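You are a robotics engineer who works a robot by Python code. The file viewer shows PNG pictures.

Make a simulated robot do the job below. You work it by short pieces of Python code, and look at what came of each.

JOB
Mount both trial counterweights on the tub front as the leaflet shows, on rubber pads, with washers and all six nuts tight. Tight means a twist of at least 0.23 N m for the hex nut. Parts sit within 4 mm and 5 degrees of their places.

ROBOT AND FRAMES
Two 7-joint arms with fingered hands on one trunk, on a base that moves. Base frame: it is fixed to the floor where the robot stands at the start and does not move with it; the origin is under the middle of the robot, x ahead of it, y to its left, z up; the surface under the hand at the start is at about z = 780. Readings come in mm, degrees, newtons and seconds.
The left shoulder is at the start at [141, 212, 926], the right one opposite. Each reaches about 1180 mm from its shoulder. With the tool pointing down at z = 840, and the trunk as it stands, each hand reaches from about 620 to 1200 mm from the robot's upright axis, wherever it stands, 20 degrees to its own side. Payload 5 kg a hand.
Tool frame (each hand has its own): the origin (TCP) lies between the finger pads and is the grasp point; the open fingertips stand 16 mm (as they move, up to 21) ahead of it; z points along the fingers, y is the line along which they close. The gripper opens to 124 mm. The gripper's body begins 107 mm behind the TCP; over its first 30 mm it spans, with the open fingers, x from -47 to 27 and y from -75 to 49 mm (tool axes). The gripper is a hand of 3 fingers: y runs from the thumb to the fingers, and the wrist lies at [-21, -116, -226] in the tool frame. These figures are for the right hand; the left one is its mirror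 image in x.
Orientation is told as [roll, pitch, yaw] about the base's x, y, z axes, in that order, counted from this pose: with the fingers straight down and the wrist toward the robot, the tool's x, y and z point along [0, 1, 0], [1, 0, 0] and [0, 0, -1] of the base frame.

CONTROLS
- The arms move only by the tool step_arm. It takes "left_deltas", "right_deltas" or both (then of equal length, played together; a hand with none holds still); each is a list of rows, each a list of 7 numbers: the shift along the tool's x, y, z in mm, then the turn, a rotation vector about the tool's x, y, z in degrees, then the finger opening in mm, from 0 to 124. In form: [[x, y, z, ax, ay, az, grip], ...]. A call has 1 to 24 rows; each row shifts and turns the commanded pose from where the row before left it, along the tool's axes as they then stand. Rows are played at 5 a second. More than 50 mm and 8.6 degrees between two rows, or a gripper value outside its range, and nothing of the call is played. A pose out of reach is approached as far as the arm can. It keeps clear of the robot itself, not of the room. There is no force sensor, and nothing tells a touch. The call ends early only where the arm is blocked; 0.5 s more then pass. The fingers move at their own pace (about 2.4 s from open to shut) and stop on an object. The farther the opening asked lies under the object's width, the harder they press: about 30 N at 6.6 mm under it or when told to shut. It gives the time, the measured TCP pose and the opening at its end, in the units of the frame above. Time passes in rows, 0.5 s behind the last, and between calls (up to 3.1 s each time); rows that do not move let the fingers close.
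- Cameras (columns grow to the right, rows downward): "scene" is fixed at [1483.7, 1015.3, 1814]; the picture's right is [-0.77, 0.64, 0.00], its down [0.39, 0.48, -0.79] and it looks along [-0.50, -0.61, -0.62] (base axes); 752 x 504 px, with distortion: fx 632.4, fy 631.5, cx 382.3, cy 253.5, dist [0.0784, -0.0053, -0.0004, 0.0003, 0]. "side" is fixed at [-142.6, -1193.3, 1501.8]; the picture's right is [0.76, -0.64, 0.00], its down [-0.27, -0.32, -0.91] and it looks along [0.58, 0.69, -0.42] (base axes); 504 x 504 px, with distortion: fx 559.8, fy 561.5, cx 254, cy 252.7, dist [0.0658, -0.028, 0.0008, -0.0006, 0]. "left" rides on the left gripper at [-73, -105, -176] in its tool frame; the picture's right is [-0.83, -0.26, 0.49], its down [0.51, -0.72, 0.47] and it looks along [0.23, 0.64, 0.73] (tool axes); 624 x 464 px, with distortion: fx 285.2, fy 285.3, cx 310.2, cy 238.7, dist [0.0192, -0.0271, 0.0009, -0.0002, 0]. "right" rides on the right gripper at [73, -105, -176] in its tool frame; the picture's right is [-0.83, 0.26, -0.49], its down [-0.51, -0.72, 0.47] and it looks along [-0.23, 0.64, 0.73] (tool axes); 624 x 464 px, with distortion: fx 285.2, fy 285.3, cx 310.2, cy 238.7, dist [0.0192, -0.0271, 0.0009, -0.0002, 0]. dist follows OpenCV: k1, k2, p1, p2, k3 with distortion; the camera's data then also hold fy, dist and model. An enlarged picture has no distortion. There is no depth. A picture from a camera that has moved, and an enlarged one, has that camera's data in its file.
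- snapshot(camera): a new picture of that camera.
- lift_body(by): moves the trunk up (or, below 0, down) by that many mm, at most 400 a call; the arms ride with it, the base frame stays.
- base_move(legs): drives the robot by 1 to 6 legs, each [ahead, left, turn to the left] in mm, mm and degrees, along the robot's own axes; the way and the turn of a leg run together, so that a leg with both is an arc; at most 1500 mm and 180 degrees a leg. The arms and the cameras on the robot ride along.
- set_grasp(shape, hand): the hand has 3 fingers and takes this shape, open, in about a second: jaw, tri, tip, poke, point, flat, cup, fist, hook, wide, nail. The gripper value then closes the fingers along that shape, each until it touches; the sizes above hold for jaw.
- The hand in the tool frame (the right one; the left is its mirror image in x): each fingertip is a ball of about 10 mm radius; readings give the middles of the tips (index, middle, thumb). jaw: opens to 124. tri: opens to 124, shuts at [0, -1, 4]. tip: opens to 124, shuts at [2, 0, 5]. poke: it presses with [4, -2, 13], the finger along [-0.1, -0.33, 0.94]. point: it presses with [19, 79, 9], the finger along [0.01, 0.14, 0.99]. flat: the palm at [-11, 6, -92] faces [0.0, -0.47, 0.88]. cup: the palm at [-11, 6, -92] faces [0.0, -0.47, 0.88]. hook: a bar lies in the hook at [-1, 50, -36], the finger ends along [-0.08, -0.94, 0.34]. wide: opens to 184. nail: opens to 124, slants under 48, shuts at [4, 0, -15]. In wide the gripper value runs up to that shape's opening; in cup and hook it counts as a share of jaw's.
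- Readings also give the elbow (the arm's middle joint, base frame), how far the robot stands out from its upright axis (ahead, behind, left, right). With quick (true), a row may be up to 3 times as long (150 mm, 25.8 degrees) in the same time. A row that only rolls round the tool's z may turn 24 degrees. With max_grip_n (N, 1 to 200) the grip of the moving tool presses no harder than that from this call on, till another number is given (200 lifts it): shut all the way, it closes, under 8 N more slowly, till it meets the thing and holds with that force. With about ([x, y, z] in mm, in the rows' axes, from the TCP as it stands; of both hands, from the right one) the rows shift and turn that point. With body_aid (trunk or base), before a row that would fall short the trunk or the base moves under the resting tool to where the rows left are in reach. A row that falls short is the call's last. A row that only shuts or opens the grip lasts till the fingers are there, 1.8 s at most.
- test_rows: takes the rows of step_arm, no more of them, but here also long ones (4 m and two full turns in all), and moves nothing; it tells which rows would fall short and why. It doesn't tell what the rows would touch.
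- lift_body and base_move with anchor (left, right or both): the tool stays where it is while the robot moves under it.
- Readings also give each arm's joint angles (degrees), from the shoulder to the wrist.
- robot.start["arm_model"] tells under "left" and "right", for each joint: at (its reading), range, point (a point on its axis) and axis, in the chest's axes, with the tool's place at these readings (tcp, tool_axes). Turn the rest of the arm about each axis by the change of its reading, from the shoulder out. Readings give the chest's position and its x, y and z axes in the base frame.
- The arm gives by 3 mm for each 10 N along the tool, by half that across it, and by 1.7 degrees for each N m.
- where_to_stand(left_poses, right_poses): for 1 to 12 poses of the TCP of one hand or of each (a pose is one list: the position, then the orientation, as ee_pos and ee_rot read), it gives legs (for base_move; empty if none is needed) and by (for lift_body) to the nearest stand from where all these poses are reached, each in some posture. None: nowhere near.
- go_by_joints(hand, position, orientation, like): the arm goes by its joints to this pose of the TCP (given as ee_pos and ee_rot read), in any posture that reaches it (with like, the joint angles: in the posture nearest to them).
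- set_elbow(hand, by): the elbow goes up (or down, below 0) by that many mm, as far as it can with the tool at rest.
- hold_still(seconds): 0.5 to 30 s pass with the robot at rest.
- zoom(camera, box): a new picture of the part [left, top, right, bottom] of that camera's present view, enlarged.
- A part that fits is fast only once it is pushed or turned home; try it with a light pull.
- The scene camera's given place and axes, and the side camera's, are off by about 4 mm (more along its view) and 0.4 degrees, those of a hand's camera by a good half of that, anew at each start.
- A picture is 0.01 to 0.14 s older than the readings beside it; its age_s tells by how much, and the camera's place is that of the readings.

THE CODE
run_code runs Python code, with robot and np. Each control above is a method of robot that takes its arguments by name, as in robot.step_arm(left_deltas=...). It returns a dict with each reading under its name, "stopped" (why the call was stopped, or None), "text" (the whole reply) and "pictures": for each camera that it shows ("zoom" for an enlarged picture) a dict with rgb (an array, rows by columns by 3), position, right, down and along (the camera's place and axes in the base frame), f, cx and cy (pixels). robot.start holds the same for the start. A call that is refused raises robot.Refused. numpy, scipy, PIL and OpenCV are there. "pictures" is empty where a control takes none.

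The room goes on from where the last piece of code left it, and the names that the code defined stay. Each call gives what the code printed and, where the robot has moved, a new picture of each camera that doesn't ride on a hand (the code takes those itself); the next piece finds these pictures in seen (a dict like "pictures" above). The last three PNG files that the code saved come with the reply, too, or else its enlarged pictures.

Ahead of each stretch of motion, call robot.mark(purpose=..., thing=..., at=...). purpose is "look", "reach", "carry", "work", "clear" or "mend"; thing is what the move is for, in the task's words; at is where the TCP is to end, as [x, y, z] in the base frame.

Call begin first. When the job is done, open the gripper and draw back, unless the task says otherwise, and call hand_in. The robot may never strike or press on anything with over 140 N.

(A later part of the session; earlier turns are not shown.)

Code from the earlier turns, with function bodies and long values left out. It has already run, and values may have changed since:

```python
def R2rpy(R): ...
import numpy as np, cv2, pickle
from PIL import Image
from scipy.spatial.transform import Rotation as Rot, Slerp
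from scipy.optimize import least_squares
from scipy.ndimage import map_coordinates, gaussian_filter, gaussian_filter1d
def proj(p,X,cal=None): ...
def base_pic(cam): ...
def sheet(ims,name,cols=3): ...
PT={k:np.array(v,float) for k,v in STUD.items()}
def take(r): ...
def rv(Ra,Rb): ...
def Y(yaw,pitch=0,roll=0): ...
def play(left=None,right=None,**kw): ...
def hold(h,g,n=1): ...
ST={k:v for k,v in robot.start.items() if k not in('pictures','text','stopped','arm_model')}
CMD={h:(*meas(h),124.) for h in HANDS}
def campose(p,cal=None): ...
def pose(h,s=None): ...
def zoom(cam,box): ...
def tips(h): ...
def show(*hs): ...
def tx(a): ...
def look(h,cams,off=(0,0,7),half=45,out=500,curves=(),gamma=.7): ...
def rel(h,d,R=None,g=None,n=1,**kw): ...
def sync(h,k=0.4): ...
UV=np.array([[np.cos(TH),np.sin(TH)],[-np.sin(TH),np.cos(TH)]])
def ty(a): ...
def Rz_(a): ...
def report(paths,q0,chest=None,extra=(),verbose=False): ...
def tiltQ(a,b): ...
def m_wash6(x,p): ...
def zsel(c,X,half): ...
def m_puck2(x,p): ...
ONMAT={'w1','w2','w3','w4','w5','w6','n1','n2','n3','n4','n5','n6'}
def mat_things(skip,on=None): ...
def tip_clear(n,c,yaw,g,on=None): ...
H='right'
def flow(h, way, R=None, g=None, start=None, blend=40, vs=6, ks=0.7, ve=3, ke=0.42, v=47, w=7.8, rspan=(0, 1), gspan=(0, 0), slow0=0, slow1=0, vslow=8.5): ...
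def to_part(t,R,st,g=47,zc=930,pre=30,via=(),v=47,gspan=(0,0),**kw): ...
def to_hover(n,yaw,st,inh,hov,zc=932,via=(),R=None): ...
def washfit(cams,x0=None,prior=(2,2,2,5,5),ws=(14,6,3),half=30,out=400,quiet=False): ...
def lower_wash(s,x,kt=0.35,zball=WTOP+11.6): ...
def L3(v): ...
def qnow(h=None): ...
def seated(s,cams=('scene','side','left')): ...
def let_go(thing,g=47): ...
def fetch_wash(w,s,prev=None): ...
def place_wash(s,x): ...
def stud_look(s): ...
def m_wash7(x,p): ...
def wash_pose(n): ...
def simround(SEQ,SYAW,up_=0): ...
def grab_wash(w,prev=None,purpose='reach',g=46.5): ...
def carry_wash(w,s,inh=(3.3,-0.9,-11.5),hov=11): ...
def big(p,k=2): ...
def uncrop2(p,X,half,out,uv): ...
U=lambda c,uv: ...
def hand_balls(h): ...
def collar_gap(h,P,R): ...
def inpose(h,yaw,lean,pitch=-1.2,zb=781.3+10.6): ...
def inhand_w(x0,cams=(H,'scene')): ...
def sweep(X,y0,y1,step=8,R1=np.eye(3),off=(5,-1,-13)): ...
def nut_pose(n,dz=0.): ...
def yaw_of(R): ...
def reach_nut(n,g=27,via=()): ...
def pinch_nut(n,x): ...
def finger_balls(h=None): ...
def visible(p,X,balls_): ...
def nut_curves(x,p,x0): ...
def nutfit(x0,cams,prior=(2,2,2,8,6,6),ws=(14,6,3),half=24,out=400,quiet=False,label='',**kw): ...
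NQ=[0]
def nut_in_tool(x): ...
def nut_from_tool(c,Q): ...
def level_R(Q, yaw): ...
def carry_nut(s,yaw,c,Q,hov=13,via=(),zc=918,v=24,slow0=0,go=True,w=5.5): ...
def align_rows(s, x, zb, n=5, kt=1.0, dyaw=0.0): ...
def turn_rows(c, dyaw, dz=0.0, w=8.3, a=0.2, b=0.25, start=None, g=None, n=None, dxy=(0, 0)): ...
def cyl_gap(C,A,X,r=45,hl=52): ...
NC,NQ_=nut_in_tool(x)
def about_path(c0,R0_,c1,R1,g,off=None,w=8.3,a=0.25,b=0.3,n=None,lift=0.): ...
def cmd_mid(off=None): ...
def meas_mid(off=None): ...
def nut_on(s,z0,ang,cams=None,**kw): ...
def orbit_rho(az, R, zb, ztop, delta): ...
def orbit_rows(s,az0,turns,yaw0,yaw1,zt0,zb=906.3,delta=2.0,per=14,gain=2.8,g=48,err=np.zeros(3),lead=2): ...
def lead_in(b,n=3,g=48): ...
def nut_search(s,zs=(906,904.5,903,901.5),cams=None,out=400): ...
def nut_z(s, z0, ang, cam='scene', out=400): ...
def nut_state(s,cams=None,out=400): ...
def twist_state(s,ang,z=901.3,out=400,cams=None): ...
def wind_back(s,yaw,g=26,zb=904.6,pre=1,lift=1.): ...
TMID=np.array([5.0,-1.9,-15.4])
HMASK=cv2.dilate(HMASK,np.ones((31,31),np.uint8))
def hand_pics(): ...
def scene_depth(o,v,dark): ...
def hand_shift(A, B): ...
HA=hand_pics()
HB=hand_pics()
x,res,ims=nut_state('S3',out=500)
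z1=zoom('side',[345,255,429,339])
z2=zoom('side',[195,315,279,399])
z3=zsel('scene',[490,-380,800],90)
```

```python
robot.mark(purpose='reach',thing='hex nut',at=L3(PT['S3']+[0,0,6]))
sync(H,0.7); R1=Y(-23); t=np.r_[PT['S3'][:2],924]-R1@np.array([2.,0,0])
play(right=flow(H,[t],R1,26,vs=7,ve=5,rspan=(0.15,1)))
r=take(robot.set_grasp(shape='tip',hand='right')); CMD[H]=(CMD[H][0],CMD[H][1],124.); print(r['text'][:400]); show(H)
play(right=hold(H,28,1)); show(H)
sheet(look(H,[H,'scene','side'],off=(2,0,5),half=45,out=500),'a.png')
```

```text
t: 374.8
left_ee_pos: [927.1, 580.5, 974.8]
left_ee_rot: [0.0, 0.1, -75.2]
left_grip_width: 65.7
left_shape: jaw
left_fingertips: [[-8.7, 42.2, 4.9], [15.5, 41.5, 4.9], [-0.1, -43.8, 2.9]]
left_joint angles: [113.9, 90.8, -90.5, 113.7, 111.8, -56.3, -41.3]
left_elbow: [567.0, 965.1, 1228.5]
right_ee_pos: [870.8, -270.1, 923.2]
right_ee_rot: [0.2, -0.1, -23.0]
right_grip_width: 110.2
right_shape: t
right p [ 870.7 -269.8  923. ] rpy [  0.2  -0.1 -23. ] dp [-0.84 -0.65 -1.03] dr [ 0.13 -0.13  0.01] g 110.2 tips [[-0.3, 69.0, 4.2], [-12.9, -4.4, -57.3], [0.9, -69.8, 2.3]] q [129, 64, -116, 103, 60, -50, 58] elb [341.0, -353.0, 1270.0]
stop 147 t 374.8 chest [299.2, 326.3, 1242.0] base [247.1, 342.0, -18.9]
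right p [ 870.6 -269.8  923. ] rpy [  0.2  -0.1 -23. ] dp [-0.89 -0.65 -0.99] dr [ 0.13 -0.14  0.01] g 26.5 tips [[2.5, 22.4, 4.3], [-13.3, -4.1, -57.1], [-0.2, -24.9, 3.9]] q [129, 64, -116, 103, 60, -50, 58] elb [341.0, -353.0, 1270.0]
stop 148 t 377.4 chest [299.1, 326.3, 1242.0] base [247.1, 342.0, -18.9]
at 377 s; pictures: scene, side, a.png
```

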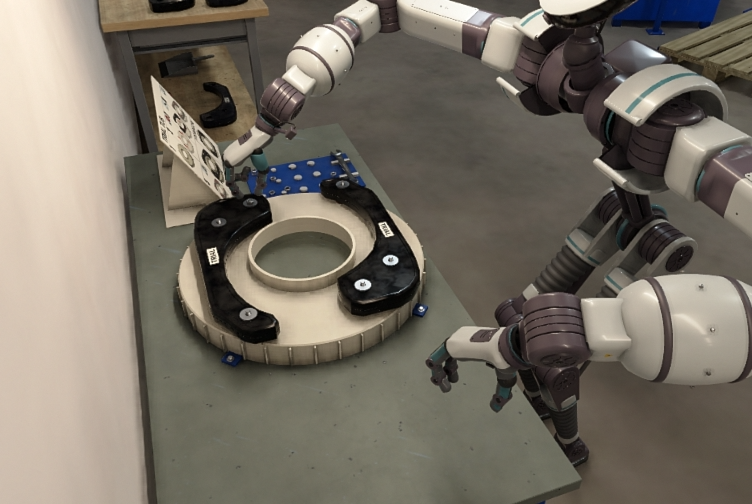

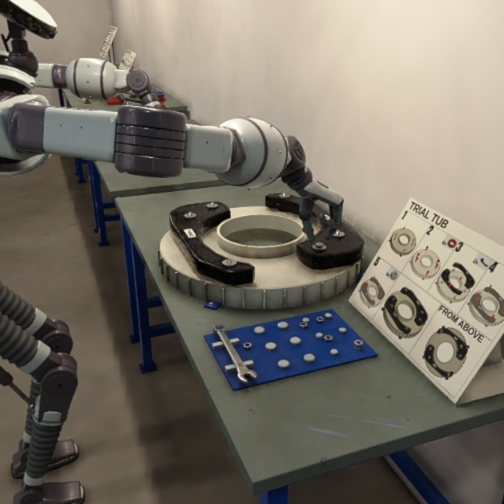

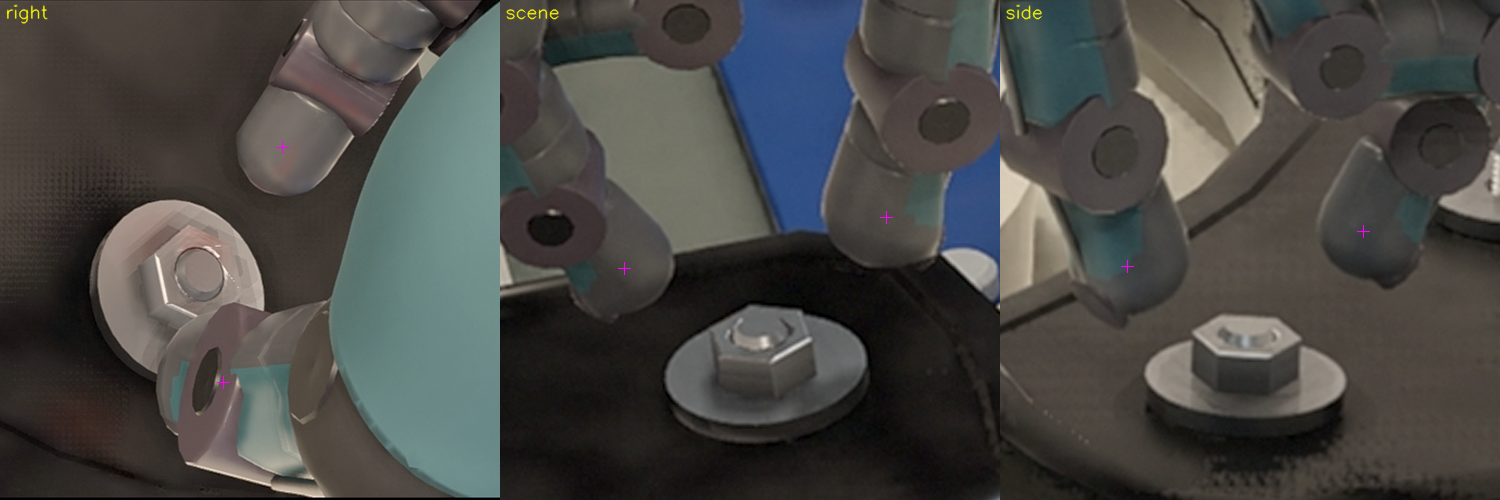

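```python
TMID_N=TMID.copy(); TMID=np.array([1.6,-1.2,4.1]); p,R,g=CMD[H]; d=np.r_[PT['S3'][:2],902.8]-meas_mid()
robot.mark(purpose='work',thing='hex nut',at=L3(p+d))
play(right=[(p+d*[1,1,f],R,g) for f in (.5,.85,1,1)]); show(H); print('mid',meas_mid()-PT['S3']); H0=hand_pics()
play(right=hold(H,0,4),max_grip_n=200); show(H); H1=hand_pics(); print('closing',hand_shift(H0,H1))
x,ims=twist_state('S3',39.4,z=901.0,cams=['scene','side'])
cc=cmd_mid(); play(right=turn_rows(cc,-15,w=6,a=.2,b=.3)); x,im=twist_state('S3',35,z=901.0,cams=['scene','side']); ims+=im
sheet(ims,'a.png',4)
```

```text
right p [ 872.6 -268.8  906.5] rpy [  0.2  -0.  -23. ] dp [-1.03 -0.24 -1.36] dr [ 0.13 -0.09 -0.01] g 25.1 tips [[1.2, 21.4, 5.6], [-13.3, -4.1, -57.1], [-0.2, -24.9, 3.9]] q [128, 63, -116, 102, 58, -49, 59] elb [348.0, -350.0, 1259.0]
stop 149 t 378.3 chest [299.1, 326.3, 1242.0] base [247.1, 342.0, -18.9]
mid [-0.15  0.41 -0.11]
right p [ 873.6 -268.7  911.1] rpy [  0.3  -0.3 -22.9] dp [-0.04 -0.15  3.22] dr [ 0.15 -0.36  0.09] g 5.8 tips [[3.8, 5.9, 3.5], [-12.9, -3.5, -71.6], [-0.6, -6.8, 1.5]] q [128, 63, -115, 102, 58, -49, 59] elb [346.0, -352.0, 1264.0]
stop 150 t 380.4 chest [298.7, 326.8, 1242.1] base [247.1, 342.0, -18.9]
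closing (array([-0.03, -0.35,  0.04,  0.93,  0.28,  4.14]), 0.01037635129809554, 10134)
nut [ 872.39 -267.56  900.88   40.      3.37   -0.33] in tool [ 0.56 -1.63 10.22] ang-yaw 2.9 80 101
  yaw -22.9 dyaw 0.09 mid [0.9 0.5 4.5] dp [-0.04 -0.15  3.22] tips [3.8 5.9 3.5] [-0.6 -6.8  1.5] line 19.1 g 5.8
nut [ 872.21 -267.77  900.84   38.7     3.25   -0.36] in tool [ 0.02 -2.95 10.78] ang-yaw 16.6 93 115
  yaw -37.9 dyaw 0.07 mid [ 2.2 -0.3  5. ] dp [ 1.3  -0.94  3.75] tips [4.2 7.3 3. ] [-1.4 -8.1  1.1] line 20.0 g 5.4
at 382 s; pictures: scene, side, a.png
```

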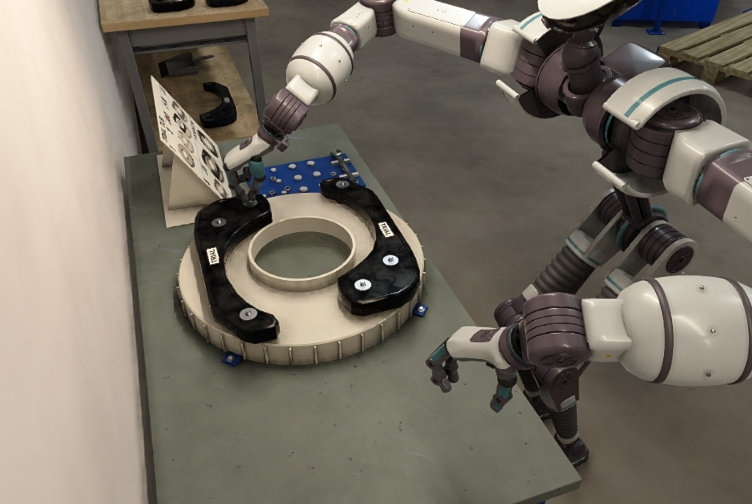

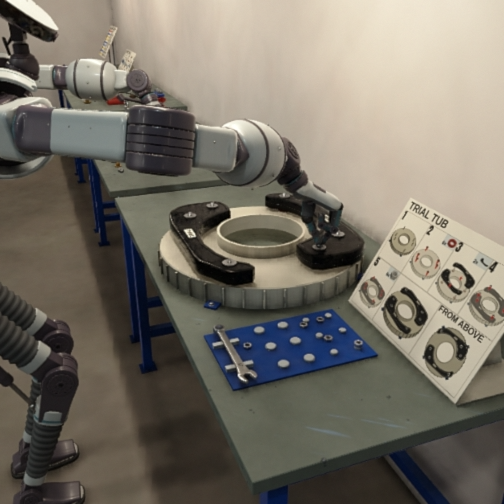

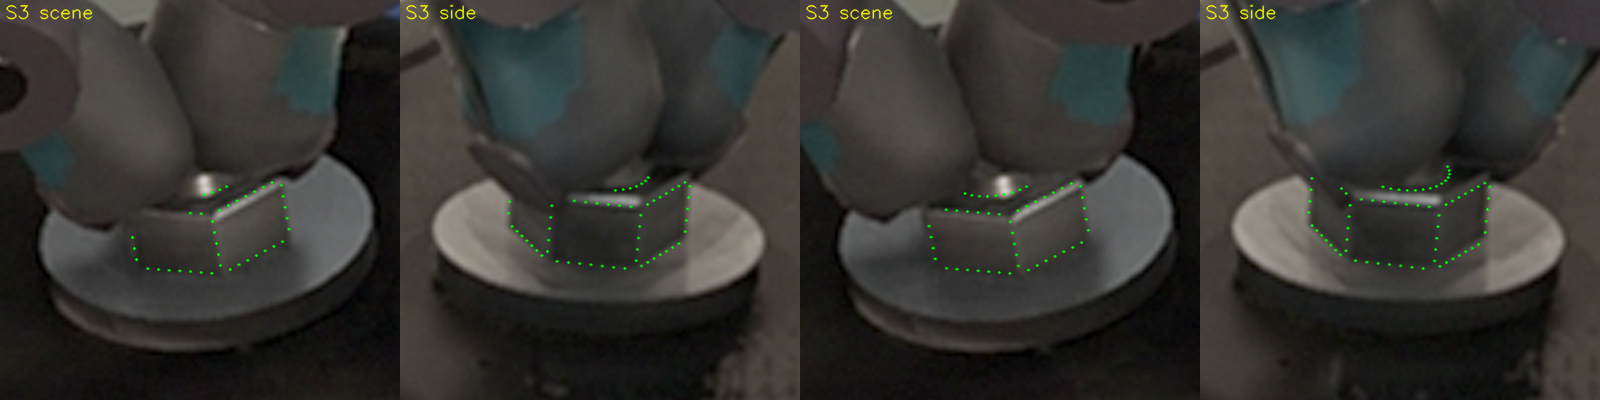

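```python
TMID=TMID_N.copy()
robot.mark(purpose='clear',thing='hex nut',at=L3(CMD[H][0]+[0,0,22]))
play(right=rel(H,[0,0,22],g=40,n=3))
take(robot.set_grasp(shape='nail',hand='right')); CMD[H]=(CMD[H][0],CMD[H][1],124.); sync(H,0.6); show(H)
x,res,ims=nut_state('S3',cams=['scene','side',H]); sheet(ims,'b.png',3)
s_=open('lib11.py').read().replace("t,R=nut_pose(n,2.0); a=to_part(t,R,CMD[H],g=g,via=via,gspan=(0.08,0.1))","t,R=nut_pose(n,2.5); a=to_part(t,R,CMD[H],g=g,via=via,gspan=gspan,v=v)").replace("def reach_nut(n,g=27,via=()):","def reach_nut(n,g=27,via=(),gspan=(0,0),v=47):").replace("803.4+1.5","800.6").replace("TMID=np.array([4.1,-1.9,-15.4])","TMID=np.array([5.0,-1.9,-15.4])")
open('lib11.py','w').write(s_); exec(s_)
t,R=nut_pose('n1',2.5); a=to_part(t,R,CMD[H],g=27); print(len(a),np.array([q_[0] for q_ in a]).round().tolist(),report({H:a},{H:qnow()}))
```

```text
right p [ 871.9 -268.8  928.9] rpy [  0.1  -0.  -38.3] dp [-0.48 -0.06 -0.38] dr [ 0.04 -0.03 -0.13] g 118.4 tips [[-0.3, 71.2, 2.8], [-12.6, -5.0, -56.3], [0.0, -71.8, 2.1]] q [131, 61, -115, 105, 55, -61, 76] elb [360.0, -347.0, 1268.0]
stop 153 t 383.6 chest [300.7, 325.1, 1236.0] base [247.1, 342.0, -18.9]
nut [ 872.57 -267.01  900.81   39.55    0.04   -1.39] in tool [ 1.73 -0.63 28.13] ang-yaw 17.9 257 339
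   S3 scene z 900.95 ang 35.4 lat 0.42 q 0.77
   S3 side z 900.86 ang 39.7 lat 0.02 q 0.79
   S3 right z 900.54 ang 39.2 lat -0.47 q 0.92
18 [[866.0, -275.0, 929.0], [854.0, -286.0, 928.0], [834.0, -305.0, 926.0], [818.0, -321.0, 924.0], [805.0, -334.0, 923.0], [792.0, -346.0, 922.0], [780.0, -358.0, 920.0], [769.0, -369.0, 918.0], [758.0, -379.0, 915.0], [747.0, -390.0, 909.0], [736.0, -401.0, 899.0], [728.0, -409.0, 883.0], [725.0, -411.0, 858.0], [725.0, -411.0, 829.0], [725.0, -411.0, 810.0], [724.0, -412.0, 798.0], [724.0, -412.0, 790.0], [724.0, -413.0, 785.0]]  | right margin 16 (j6) room 39 dq 6.5 err 0.0 end [117, 58, -117, 89, 62, -94, 141]
at 384 s; pictures: scene, side, b.png
```

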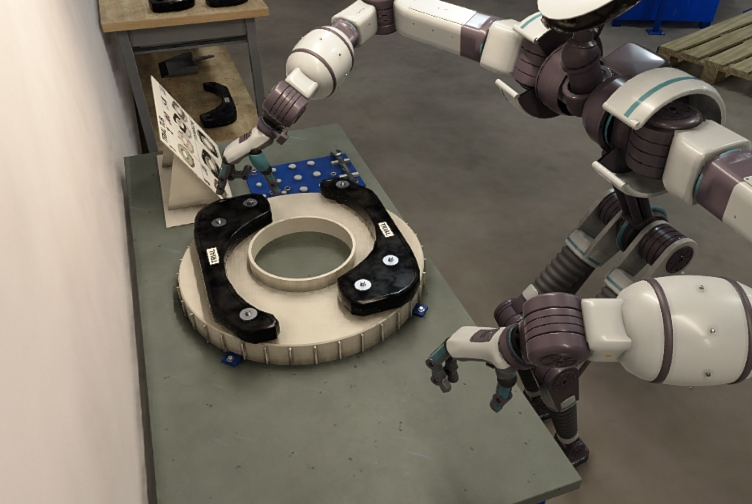

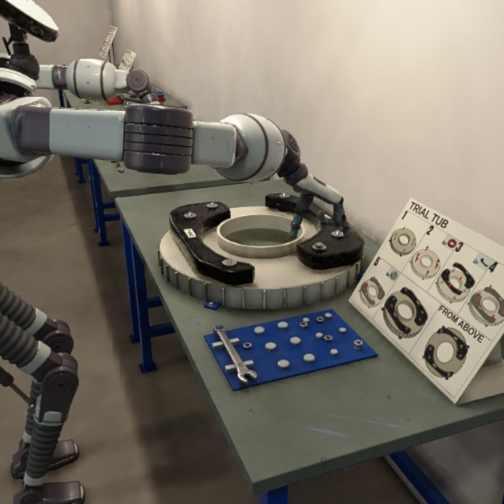

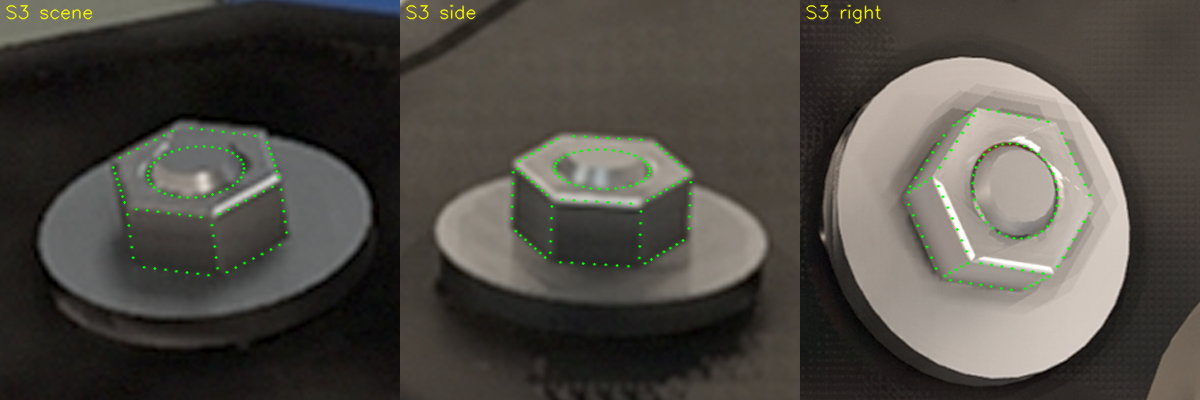

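```python
x,ims=reach_nut('n1')
if ims:
    x,inh,im=pinch_nut('n1',x); sheet(ims+im,'a.png',4); print(tips(H))
```

```text
go 18  | right margin 16 (j6) room 39 dq 6.5 err 0.0 end [117, 58, -117, 89, 62, -94, 141]
right p [ 724.  -413.6  784.2] rpy [   0.1   -4.2 -122.6] dp [ 0.02 -0.87 -0.95] dr [-0.21  0.03  0.09] g 27.8 tips [[5.4, 23.2, -14.2], [-13.5, -4.8, -55.6], [2.8, -25.4, -16.9]] q [118, 58, -118, 90, 62, -93, 142] elb [389.0, -342.0, 1210.0]
stop 154 t 387.7 chest [300.7, 323.7, 1234.6] base [247.1, 341.9, -18.9]
nut [ 729.17 -413.65  795.54   -0.17   -0.12    0.01] in tool [  4.4   -1.9  -11.55] ang-yaw 2.4 90 102
correct [ 0.34  0.52 -1.55]
right p [ 724.2 -412.2  783.6] rpy [   0.1   -4.2 -122.7] dp [-0.13  0.02  0.02] dr [-0.24  0.03  0.02] g 9.3 tips [[5.5, 13.2, -13.7], [-13.4, -4.4, -64.4], [3.2, -19.4, -17.8]] q [118, 58, -118, 90, 62, -93, 142] elb [389.0, -338.0, 1207.0]
stop 155 t 389.8 chest [300.6, 324.2, 1234.6] base [247.1, 342.0, -18.9]
nut [ 726.95 -413.61  791.74   -8.57   10.94   -1.56] in tool [ 3.11  0.31 -8.16] ang-yaw -5.9 58 70
[[ 722.23 -425.37  798.22]
 [ 717.74 -397.2   847.45]
 [ 738.01 -396.51  799.9 ]]
at 390 s; pictures: scene, side, a.png
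```

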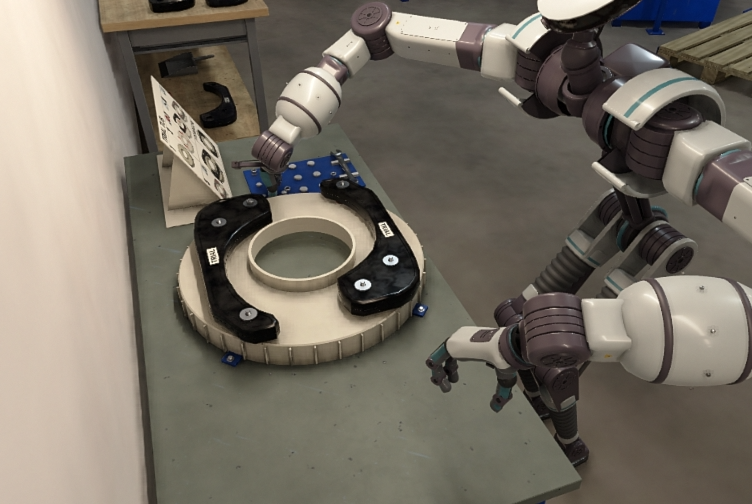

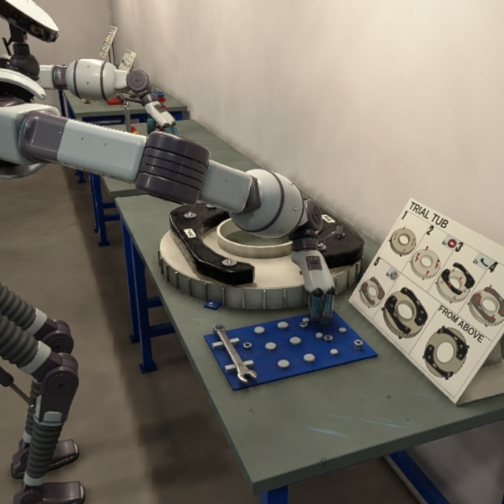

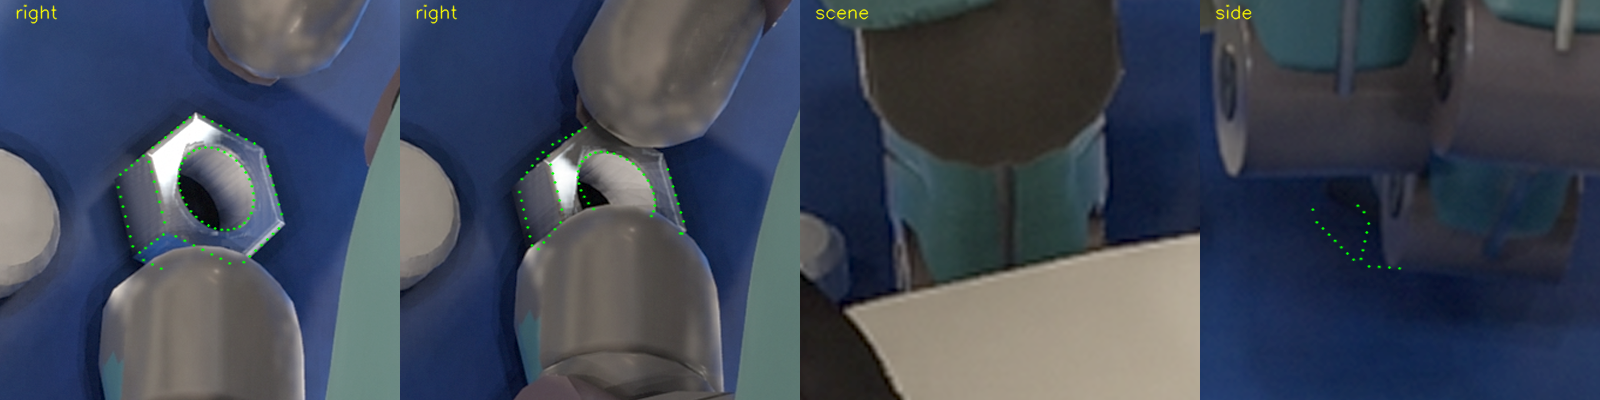

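```python
open('lib11.py','a').write('''
def held_fit(c,cams=None,tilts=(4,12,20,28,36),out=400,ang=2.):
    best=None; cams=cams or [H,'scene','side','left']
    for t in tilts:
        cc=np.array(c,float)+[0.03*(t-20),0,0.06*(t-20)]; Q=ty(-t)@tx(1.)@QN0(ang)
        x,inh,ims=nutfit(nut_from_tool(cc,Q),cams,prior=(1.5,1.5,1.5,6,6,6),ws=(18,12,8,5,3),half=22,out=out,quiet=True); sc=NQ[1]
        if best is None or sc>best[0]: best=(sc,x,inh,ims,NQ[0])
    sc,x,inh,ims,q=best; c_,Q=nut_in_tool(x); n=Q[:,2]
    print('nut',x,'in tool',inh,'roll in hand %.1f pitch %.1f'%(np.degrees(np.arctan2(n[0],-n[2])),np.degrees(np.arctan2(n[1],-n[2]))),'score',sc,round(q,2)); return x,ims
def QN0(ang): return Y(0).T@Rz_(ang)
''')
s_=open('lib11.py').read().replace("NQ[0]=inl/max(n,1); return x,inh,ims\nNQ=[0]","NQ[0]=inl/max(n,1); NQ[1]=inl; return x,inh,ims\nNQ=[0,0]").replace("x,inh,ims=nutfit(nut_from_tool(c,Q),[H,'scene','side','left'],prior=(2,2,2,10,5,5)); print('to stud',PT[s]-x[:3]); return x,ims","x,ims=held_fit(c); print('to stud (lower face)',PT[s]-x[:3]+8*tiltQ(x[4],x[5])[:,2]); return x,ims")
open('lib11.py','w').write(s_); exec(s_)
Qh=ty(-20)@tx(1.)@QN0(2); print(Qh[:,2], NQ_[:,2])
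NC=np.array([5.0,-2.0,-7.4]); sync(H,0.4)
b,_=carry_nut('S2',-25,NC,Qh,hov=14,slow0=16,go=False,v=28,w=6); print(np.array([q_[0] for q_ in b]).round().tolist(), R2rpy(b[-1][1]))
```

```text
[ 0.34  0.02 -0.94] [ 0.46  0.   -0.89]
carry 27  | right margin 17 (j6) room 43 dq 8.1 err 0.0 end [124, 56, -113, 88, 77, -32, 55]
[[724.0, -412.0, 789.0], [724.0, -412.0, 797.0], [724.0, -412.0, 806.0], [724.0, -412.0, 818.0], [724.0, -412.0, 835.0], [724.0, -412.0, 857.0], [726.0, -411.0, 882.0], [734.0, -406.0, 902.0], [747.0, -397.0, 913.0], [762.0, -387.0, 917.0], [777.0, -377.0, 918.0], [791.0, -368.0, 918.0], [805.0, -358.0, 918.0], [818.0, -349.0, 918.0], [832.0, -340.0, 918.0], [846.0, -331.0, 918.0], [860.0, -321.0, 918.0], [875.0, -311.0, 918.0], [891.0, -301.0, 918.0], [908.0, -289.0, 918.0], [928.0, -276.0, 918.0], [945.0, -264.0, 918.0], [958.0, -256.0, 918.0], [967.0, -250.0, 918.0], [974.0, -245.0, 916.0], [977.0, -243.0, 912.0], [977.0, -243.0, 908.0]] [ 20.    -1.   -25.18]
at 390 s; pictures: scene, side
```

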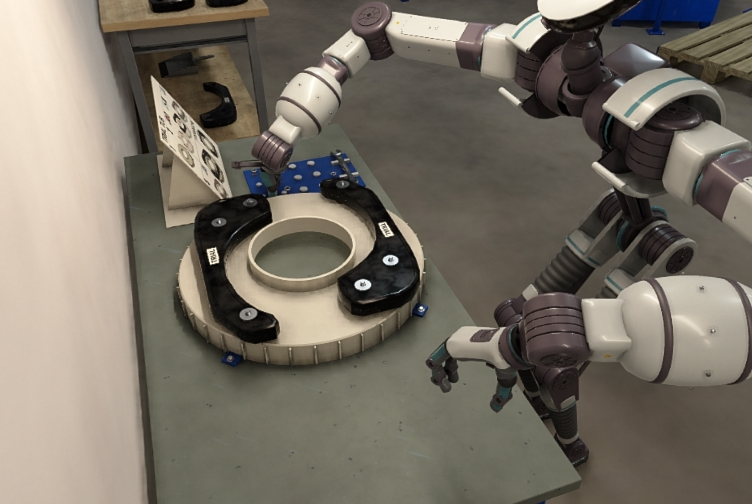

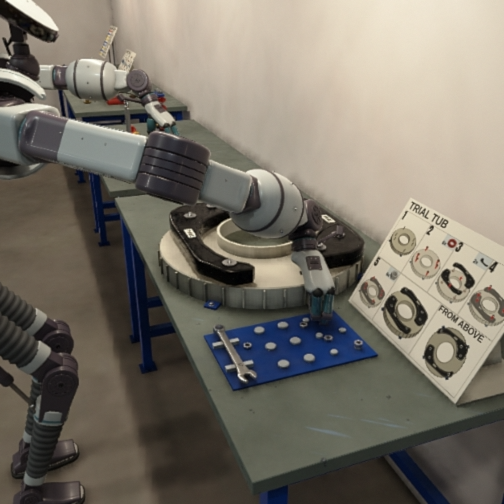

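```python
x,ims=carry_nut('S2',-30,NC,Qh,hov=14,slow0=16,v=29,w=7.4); ONMAT.discard('n1')
if ims: sheet(ims,'a.png',4)
```

```text
carry 24  | right margin 17 (j6) room 43 dq 7.5 err 0.0 end [125, 56, -113, 90, 69, -34, 67]
right p [ 977.4 -243.3  908.4] rpy [ 20.2  -0.8 -30.2] dp [ 0.5  -0.24  0.54] dr [ 0.27  0.03 -0.02] g 8.2 tips [[5.5, 13.2, -13.7], [-13.8, -4.2, -67.6], [2.9, -19.4, -15.8]] q [122, 56, -112, 89, 69, -34, 66] elb [408.0, -334.0, 1244.0]
stop 156 t 395.1 chest [300.4, 324.1, 1242.2] base [247.1, 342.0, -18.9]
nut [ 975.32 -240.39  918.19  -26.97    4.62   -4.09] in tool [ 4.75 -3.15 -8.68] roll in hand 14.2 pitch -0.4 score 244 0.72
to stud (lower face) [ 0.27 -0.36 -7.7 ]
at 395 s; pictures: scene, side, a.png
```

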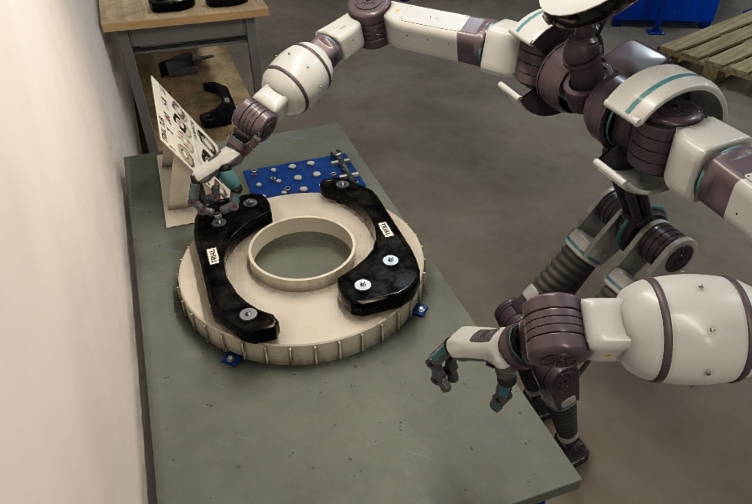

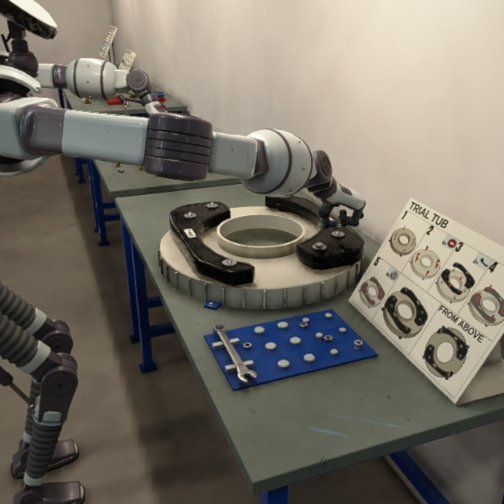

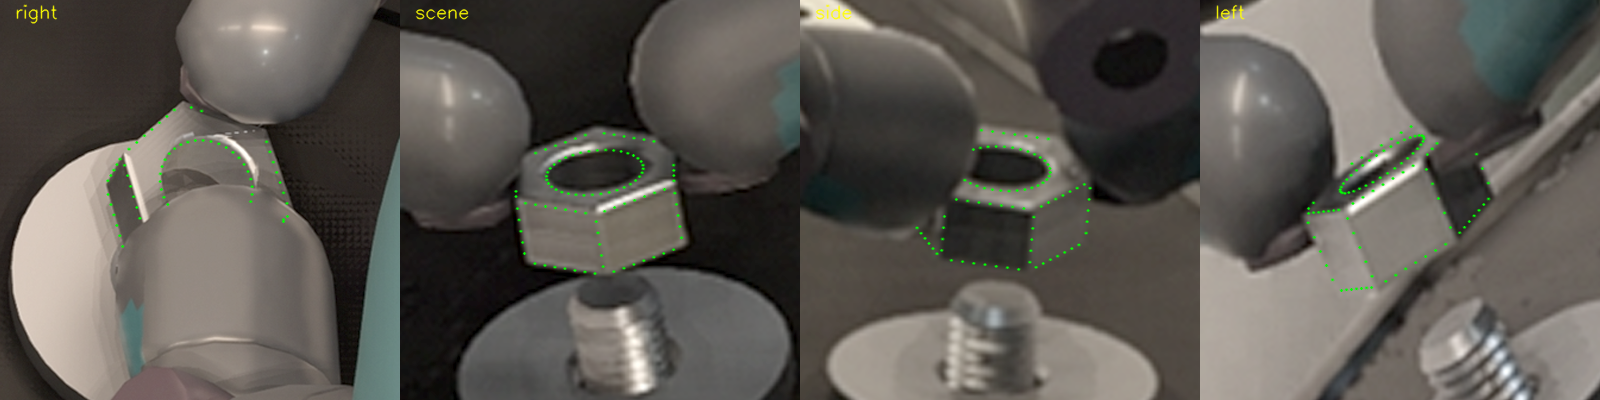

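```python
open('lib11.py','a').write('''
def set_nut(s,x,zb=898.9,kt=0.85):
    p,R,g=CMD[H]; c,Q=nut_in_tool(x); cb=np.array(x[:3])-8*tiltQ(x[4],x[5])[:,2]; tb=np.r_[PT[s][:2],zb]; out=[]
    z1=min(cb[2],904.4); n1=max(2,int(np.ceil(np.hypot(x[4],x[5])*kt/4.5)))
    for f,z in [((i+1)/n1,cb[2]+(z1-cb[2])*(i+1)/n1) for i in range(n1)]+[(1,z1+(zb-z1)*k) for k in (.3,.6,.85,1.)]:
        T=tiltQ(-kt*x[4]*f,-kt*x[5]*f); out.append((np.r_[cb[:2]+(tb-cb)[:2]*f,z]+T@(p-cb),T@R,g))
    play(right=out); show(H)
    x,inh,ims=nutfit(nut_from_tool(c,Q),[H,'scene','side','left'],prior=(1.5,1.5,2,8,6,6),ws=(18,12,8,5,3),half=22); print('to stud',PT[s]-x[:3])
    return x,ims
''')
exec(open('lib11.py').read())
x,ims=set_nut('S2',x); sheet(ims,'a.png',4)
```

```text
right p [ 977.5 -244.1  897.5] rpy [ 14.9   0.1 -30.2] dp [ 0.44 -0.56  0.74] dr [ 0.05  0.   -0.05] g 8.2 tips [[5.5, 13.2, -13.7], [-13.8, -4.2, -67.6], [2.9, -19.4, -15.8]] q [123, 54, -113, 89, 67, -38, 67] elb [423.0, -326.0, 1247.0]
stop 157 t 396.5 chest [300.5, 324.2, 1242.2] base [247.1, 342.0, -18.9]
nut [ 976.21 -240.52  907.46  -26.7    -1.74    0.03] in tool [ 4.95 -2.95 -9.  ] ang-yaw 3.5 215 330
to stud [-0.05  0.42 -4.92]
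at 397 s; pictures: scene, side, a.png
```

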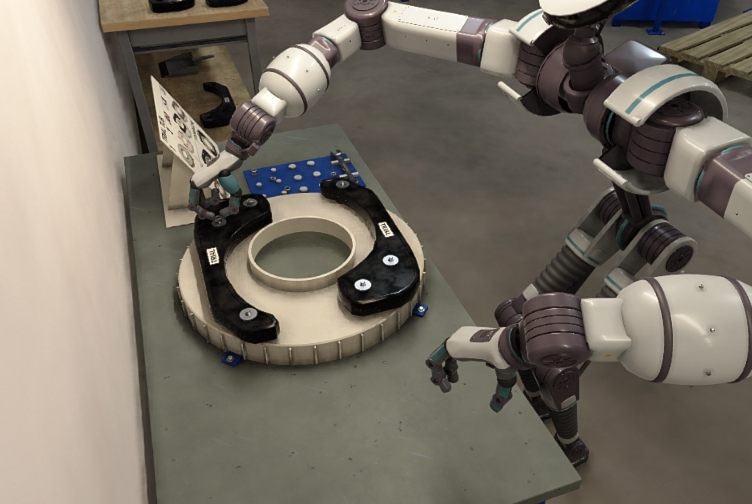

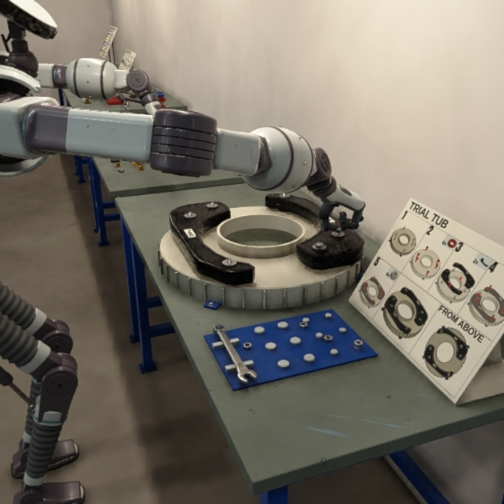

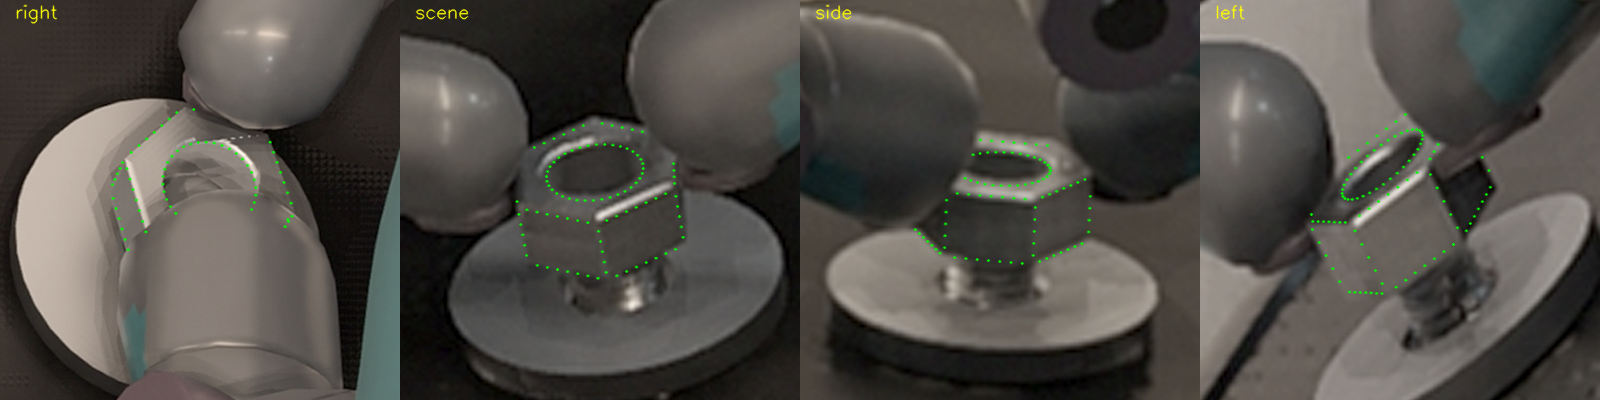

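```python
open('lib11.py','a').write('''
THB=np.array([0.,-55.8,3.7]); SPITCH=tx(-6.)
def thumb_ready(s,yaw,zb=905.5,rho=23.,n=10):
    p,R,_=CMD[H]; err=(pose(H)[0]-p)*0.7; R1=Y(yaw)@SPITCH; u=-Y(yaw)[:,1]; t=np.r_[PT[s][:2],zb]+rho*u-R1@THB-err; r=Rot.from_matrix(R1@R.T).as_rotvec(); out=[]
    fxy=[0,0,0.04,0.14,0.3,0.48,0.66,0.83,0.95,1]; fz=[0,0.05,0.25,0.55,0.85,1.08,1.18,1.18,1.1,1]; fr=[0,0,0.1,0.28,0.5,0.7,0.86,0.96,1,1]
    return [(p+(t-p)*[a,a,b],Rot.from_rotvec(r*c).as_matrix()@R,90) for a,b,c in zip(fxy,fz,fr)]
def thumb_orbit(s,turns,zt0,az0=None,rho=15.2,per=12,gain=1.6,err=None,lead=True,out_=True,zmin=903.3):
    p,R,g=CMD[H]; X=p+R@THB; err=np.zeros(3) if err is None else err; X=X+err; az0=np.degrees(np.arctan2(*(X-PT[s])[1::-1])) if az0 is None else az0
    L=[]; n=int(round(turns*per)); st=360./per
    if lead: L+=[(az0-0.3*st,rho+4.5,0),(az0-st,rho+1.2,0)]; az0-=st
    L+=[(az0-st*i,rho,i/per) for i in range(1,n+1)]
    if out_: L+=[(az0-st*(n+0.7),rho+3,n/per),(az0-st*(n+1),rho+7,n/per)]
    return [(np.r_[PT[s][:2]+r*np.array([np.cos(np.radians(a)),np.sin(np.radians(a))]),max(zmin,zt0-gain*k-2.5)]-R@THB-err,R,g) for a,r,k in L]
''')
exec(open('lib11.py').read())
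b=thumb_ready('S2',-30); print(np.array([q_[0] for q_ in b]).round(1).tolist(),report({H:b},{H:qnow()}))
robot.mark(purpose='work',thing='hex nut',at=L3(b[-1][0]))
play(right=b); show(H); print(tips(H)-PT['S2'])
x,res,ims=nut_state('S2'); sheet(ims+look(H,['scene','side'],off=(0,-45,0),half=45,out=400),'a.png',3)
```

```text
[[977.1, -243.6, 896.7], [977.1, -243.6, 897.6], [978.1, -244.1, 901.2], [980.8, -245.3, 906.5], [985.0, -247.2, 911.8], [989.8, -249.4, 915.9], [994.6, -251.6, 917.7], [999.1, -253.7, 917.7], [1002.3, -255.2, 916.3], [1003.7, -255.8, 914.5]]  | right margin 31 (j3) room 146 dq 3.1 err 0.0 end [126, 48, -115, 88, 53, -49, 72]
right p [1004.6 -256.2  915.5] rpy [  0.3  -5.9 -29.8] dp [ 0.91 -0.43  1.05] dr [ 0.34 -0.06  0.22] g 92.2 tips [[-0.1, 54.8, 4.8], [-13.2, -4.2, -57.6], [0.8, -55.5, 3.9]] q [128, 48, -116, 88, 54, -48, 72] elb [465.0, -309.0, 1266.0]
stop 158 t 400.7 chest [301.5, 323.8, 1236.6] base [247.1, 342.0, -18.9]
[[ 76.1  -43.5   13.85]
 [ 12.94 -22.83  69.8 ]
 [-18.73  11.87   3.44]]
nut [ 976.34 -239.83  906.62   32.1    -0.03   -1.69] in tool [  0.13 -33.37   5.53] ang-yaw 1.9 298 421
   S2 right z 907.63 ang 32.9 lat -0.67 q 0.85
   S2 scene z 906.73 ang 33.7 lat 0.11 q 0.92
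   S2 side z 906.80 ang 32.3 lat -0.08 q 0.94
   S2 left z 906.22 ang 32.9 lat 0.31 q 0.86
at 401 s; pictures: scene, side, a.png
```

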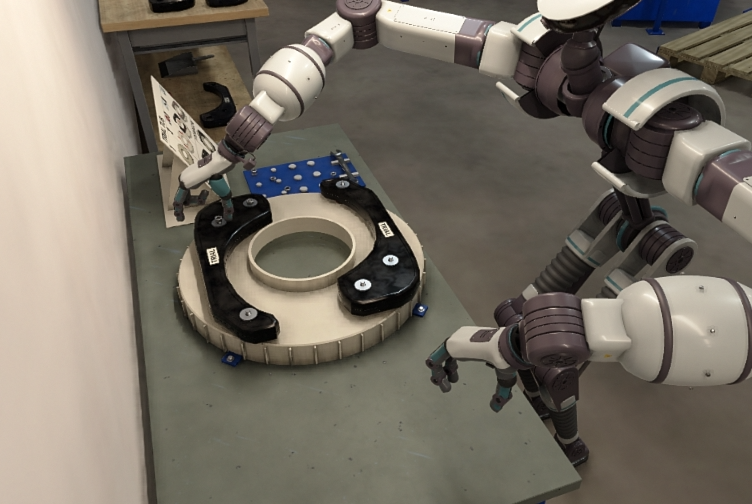

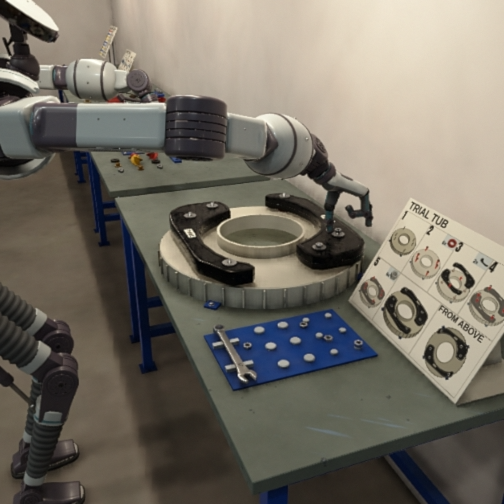

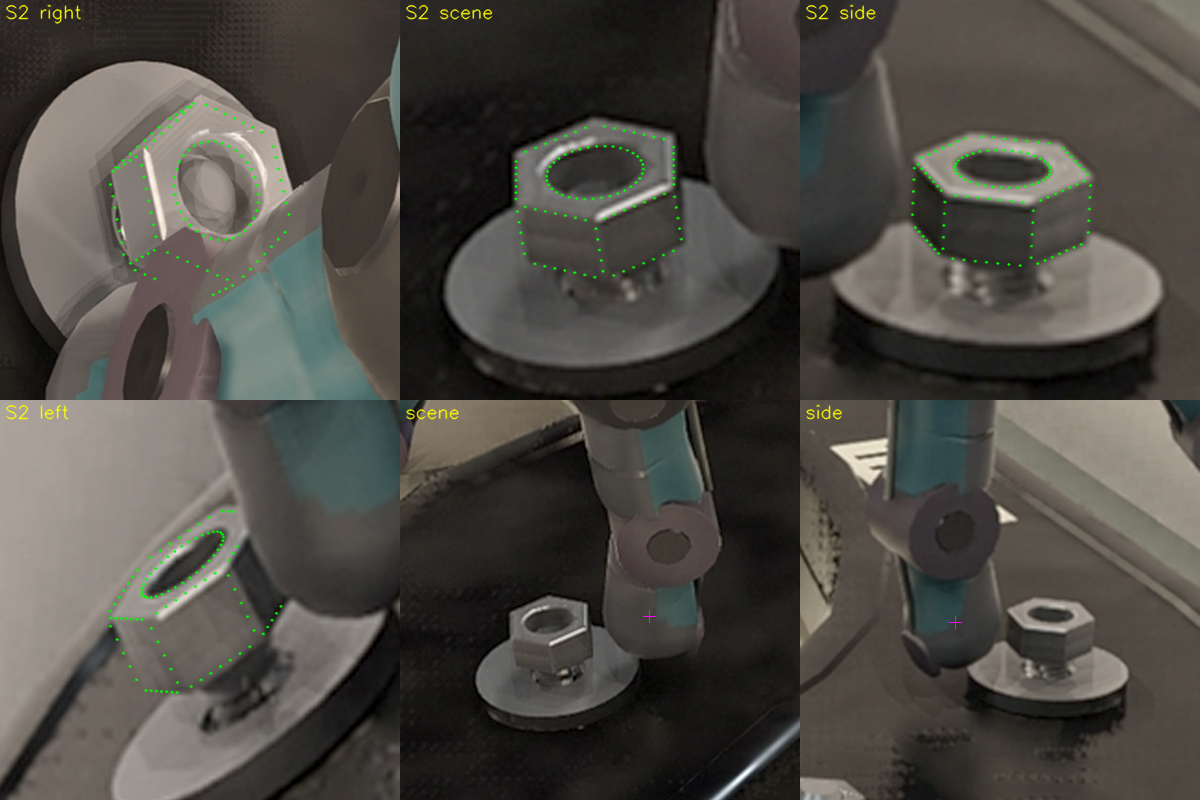

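```python
err=pose(H)[0]-CMD[H][0]; err*=0.7; THB=np.array([0.4,-55.8,3.8])
b=thumb_orbit('S2',1.42,906.75,err=err,out_=False,zmin=904.); print(len(b))
play(right=b); show(H); print(tips(H)[2]-PT['S2'],'cmd',CMD[H][0]+CMD[H][1]@THB+err-PT['S2'])
x,res,ims=nut_state('S2'); sheet(ims,'a.png',4)
```

```text
19
right p [1037.5 -276.1  913.4] rpy [ -0.1  -6.  -30.1] dp [ 1.55 -0.48  0.57] dr [-0.12  0.05 -0.14] g 88.9 tips [[-0.1, 54.8, 4.8], [-13.2, -4.2, -57.6], [-0.9, -51.3, 3.8]] q [125, 45, -115, 80, 57, -46, 67] elb [488.0, -295.0, 1264.0]
stop 159 t 405.0 chest [300.8, 324.0, 1241.3] base [247.1, 341.9, -18.9]
[ 17.13 -11.43   1.75] cmd [12.94 -7.97  1.46]
nut [ 977.05 -239.59  905.6    12.35    1.01   -0.72] in tool [  1.26 -71.09   0.38] ang-yaw -17.5 231 379
   S2 right z 904.81 ang 11.8 lat -1.11 q 0.89
   S2 scene z 905.77 ang 10.4 lat 0.13 q 0.87
   S2 side z 905.89 ang 12.5 lat -0.24 q 0.93
   S2 left z 904.26 ang 11.5 lat 0.69 q 0.88
at 405 s; pictures: scene, side, a.png
```

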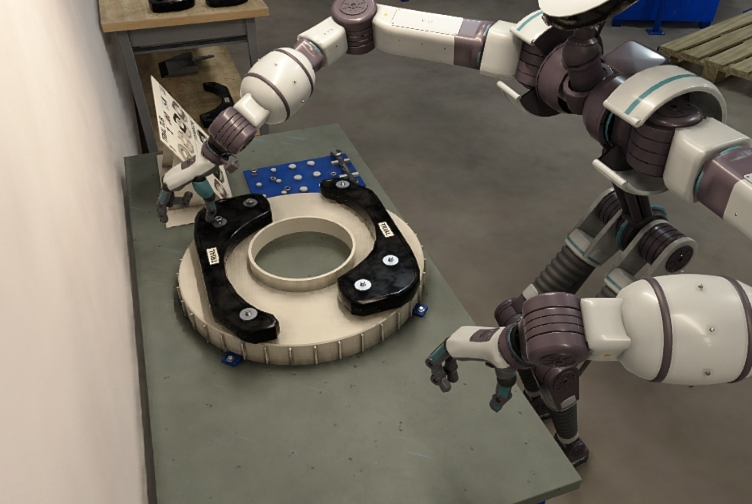

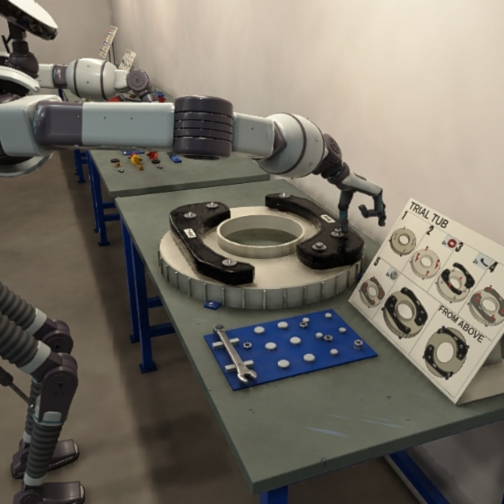

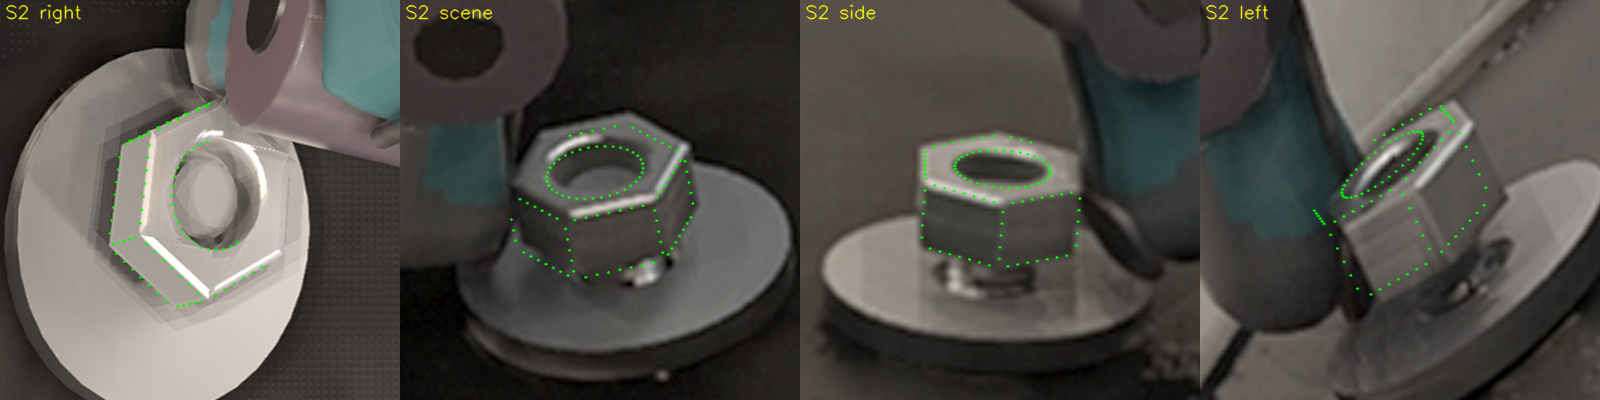

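```python
THB=np.array([0.4,-57.0,3.8])
b=thumb_orbit('S2',2.0,905.8,err=err,out_=False,lead=False,zmin=904.,rho=11.8); print(len(b))
play(right=b); show(H); print(tips(H)[2]-PT['S2'],'cmd',CMD[H][0]+CMD[H][1]@THB+err-PT['S2'])
x,res,ims=nut_state('S2'); sheet(ims,'a.png',4)
```

```text
24
right p [1035.3 -275.2  916.6] rpy [ -0.1  -6.1 -30.1] dp [ 1.24 -0.71  3.59] dr [-0.13 -0.02 -0.13] g 87.0 tips [[-0.1, 54.8, 4.8], [-13.2, -4.2, -57.6], [-2.0, -50.7, 4.1]] q [127, 44, -117, 81, 58, -46, 68] elb [491.0, -296.0, 1271.0]
stop 160 t 410.3 chest [300.8, 324.4, 1239.1] base [247.2, 341.9, -18.9]
[ 14.94 -11.77   4.61] cmd [10.03 -6.21  1.46]
nut [ 976.84 -240.21  903.74   49.76    2.75    0.32] in tool [  0.93 -69.15   5.56] ang-yaw 19.9 240 428
   S2 right z 904.58 ang 47.3 lat -0.94 q 0.90
   S2 scene z 903.76 ang 45.0 lat 0.28 q 0.85
   S2 side z 903.65 ang 49.2 lat -0.13 q 0.84
   S2 left z 903.85 ang 54.1 lat -1.01 q 0.61
at 410 s; pictures: scene, side, a.png
```

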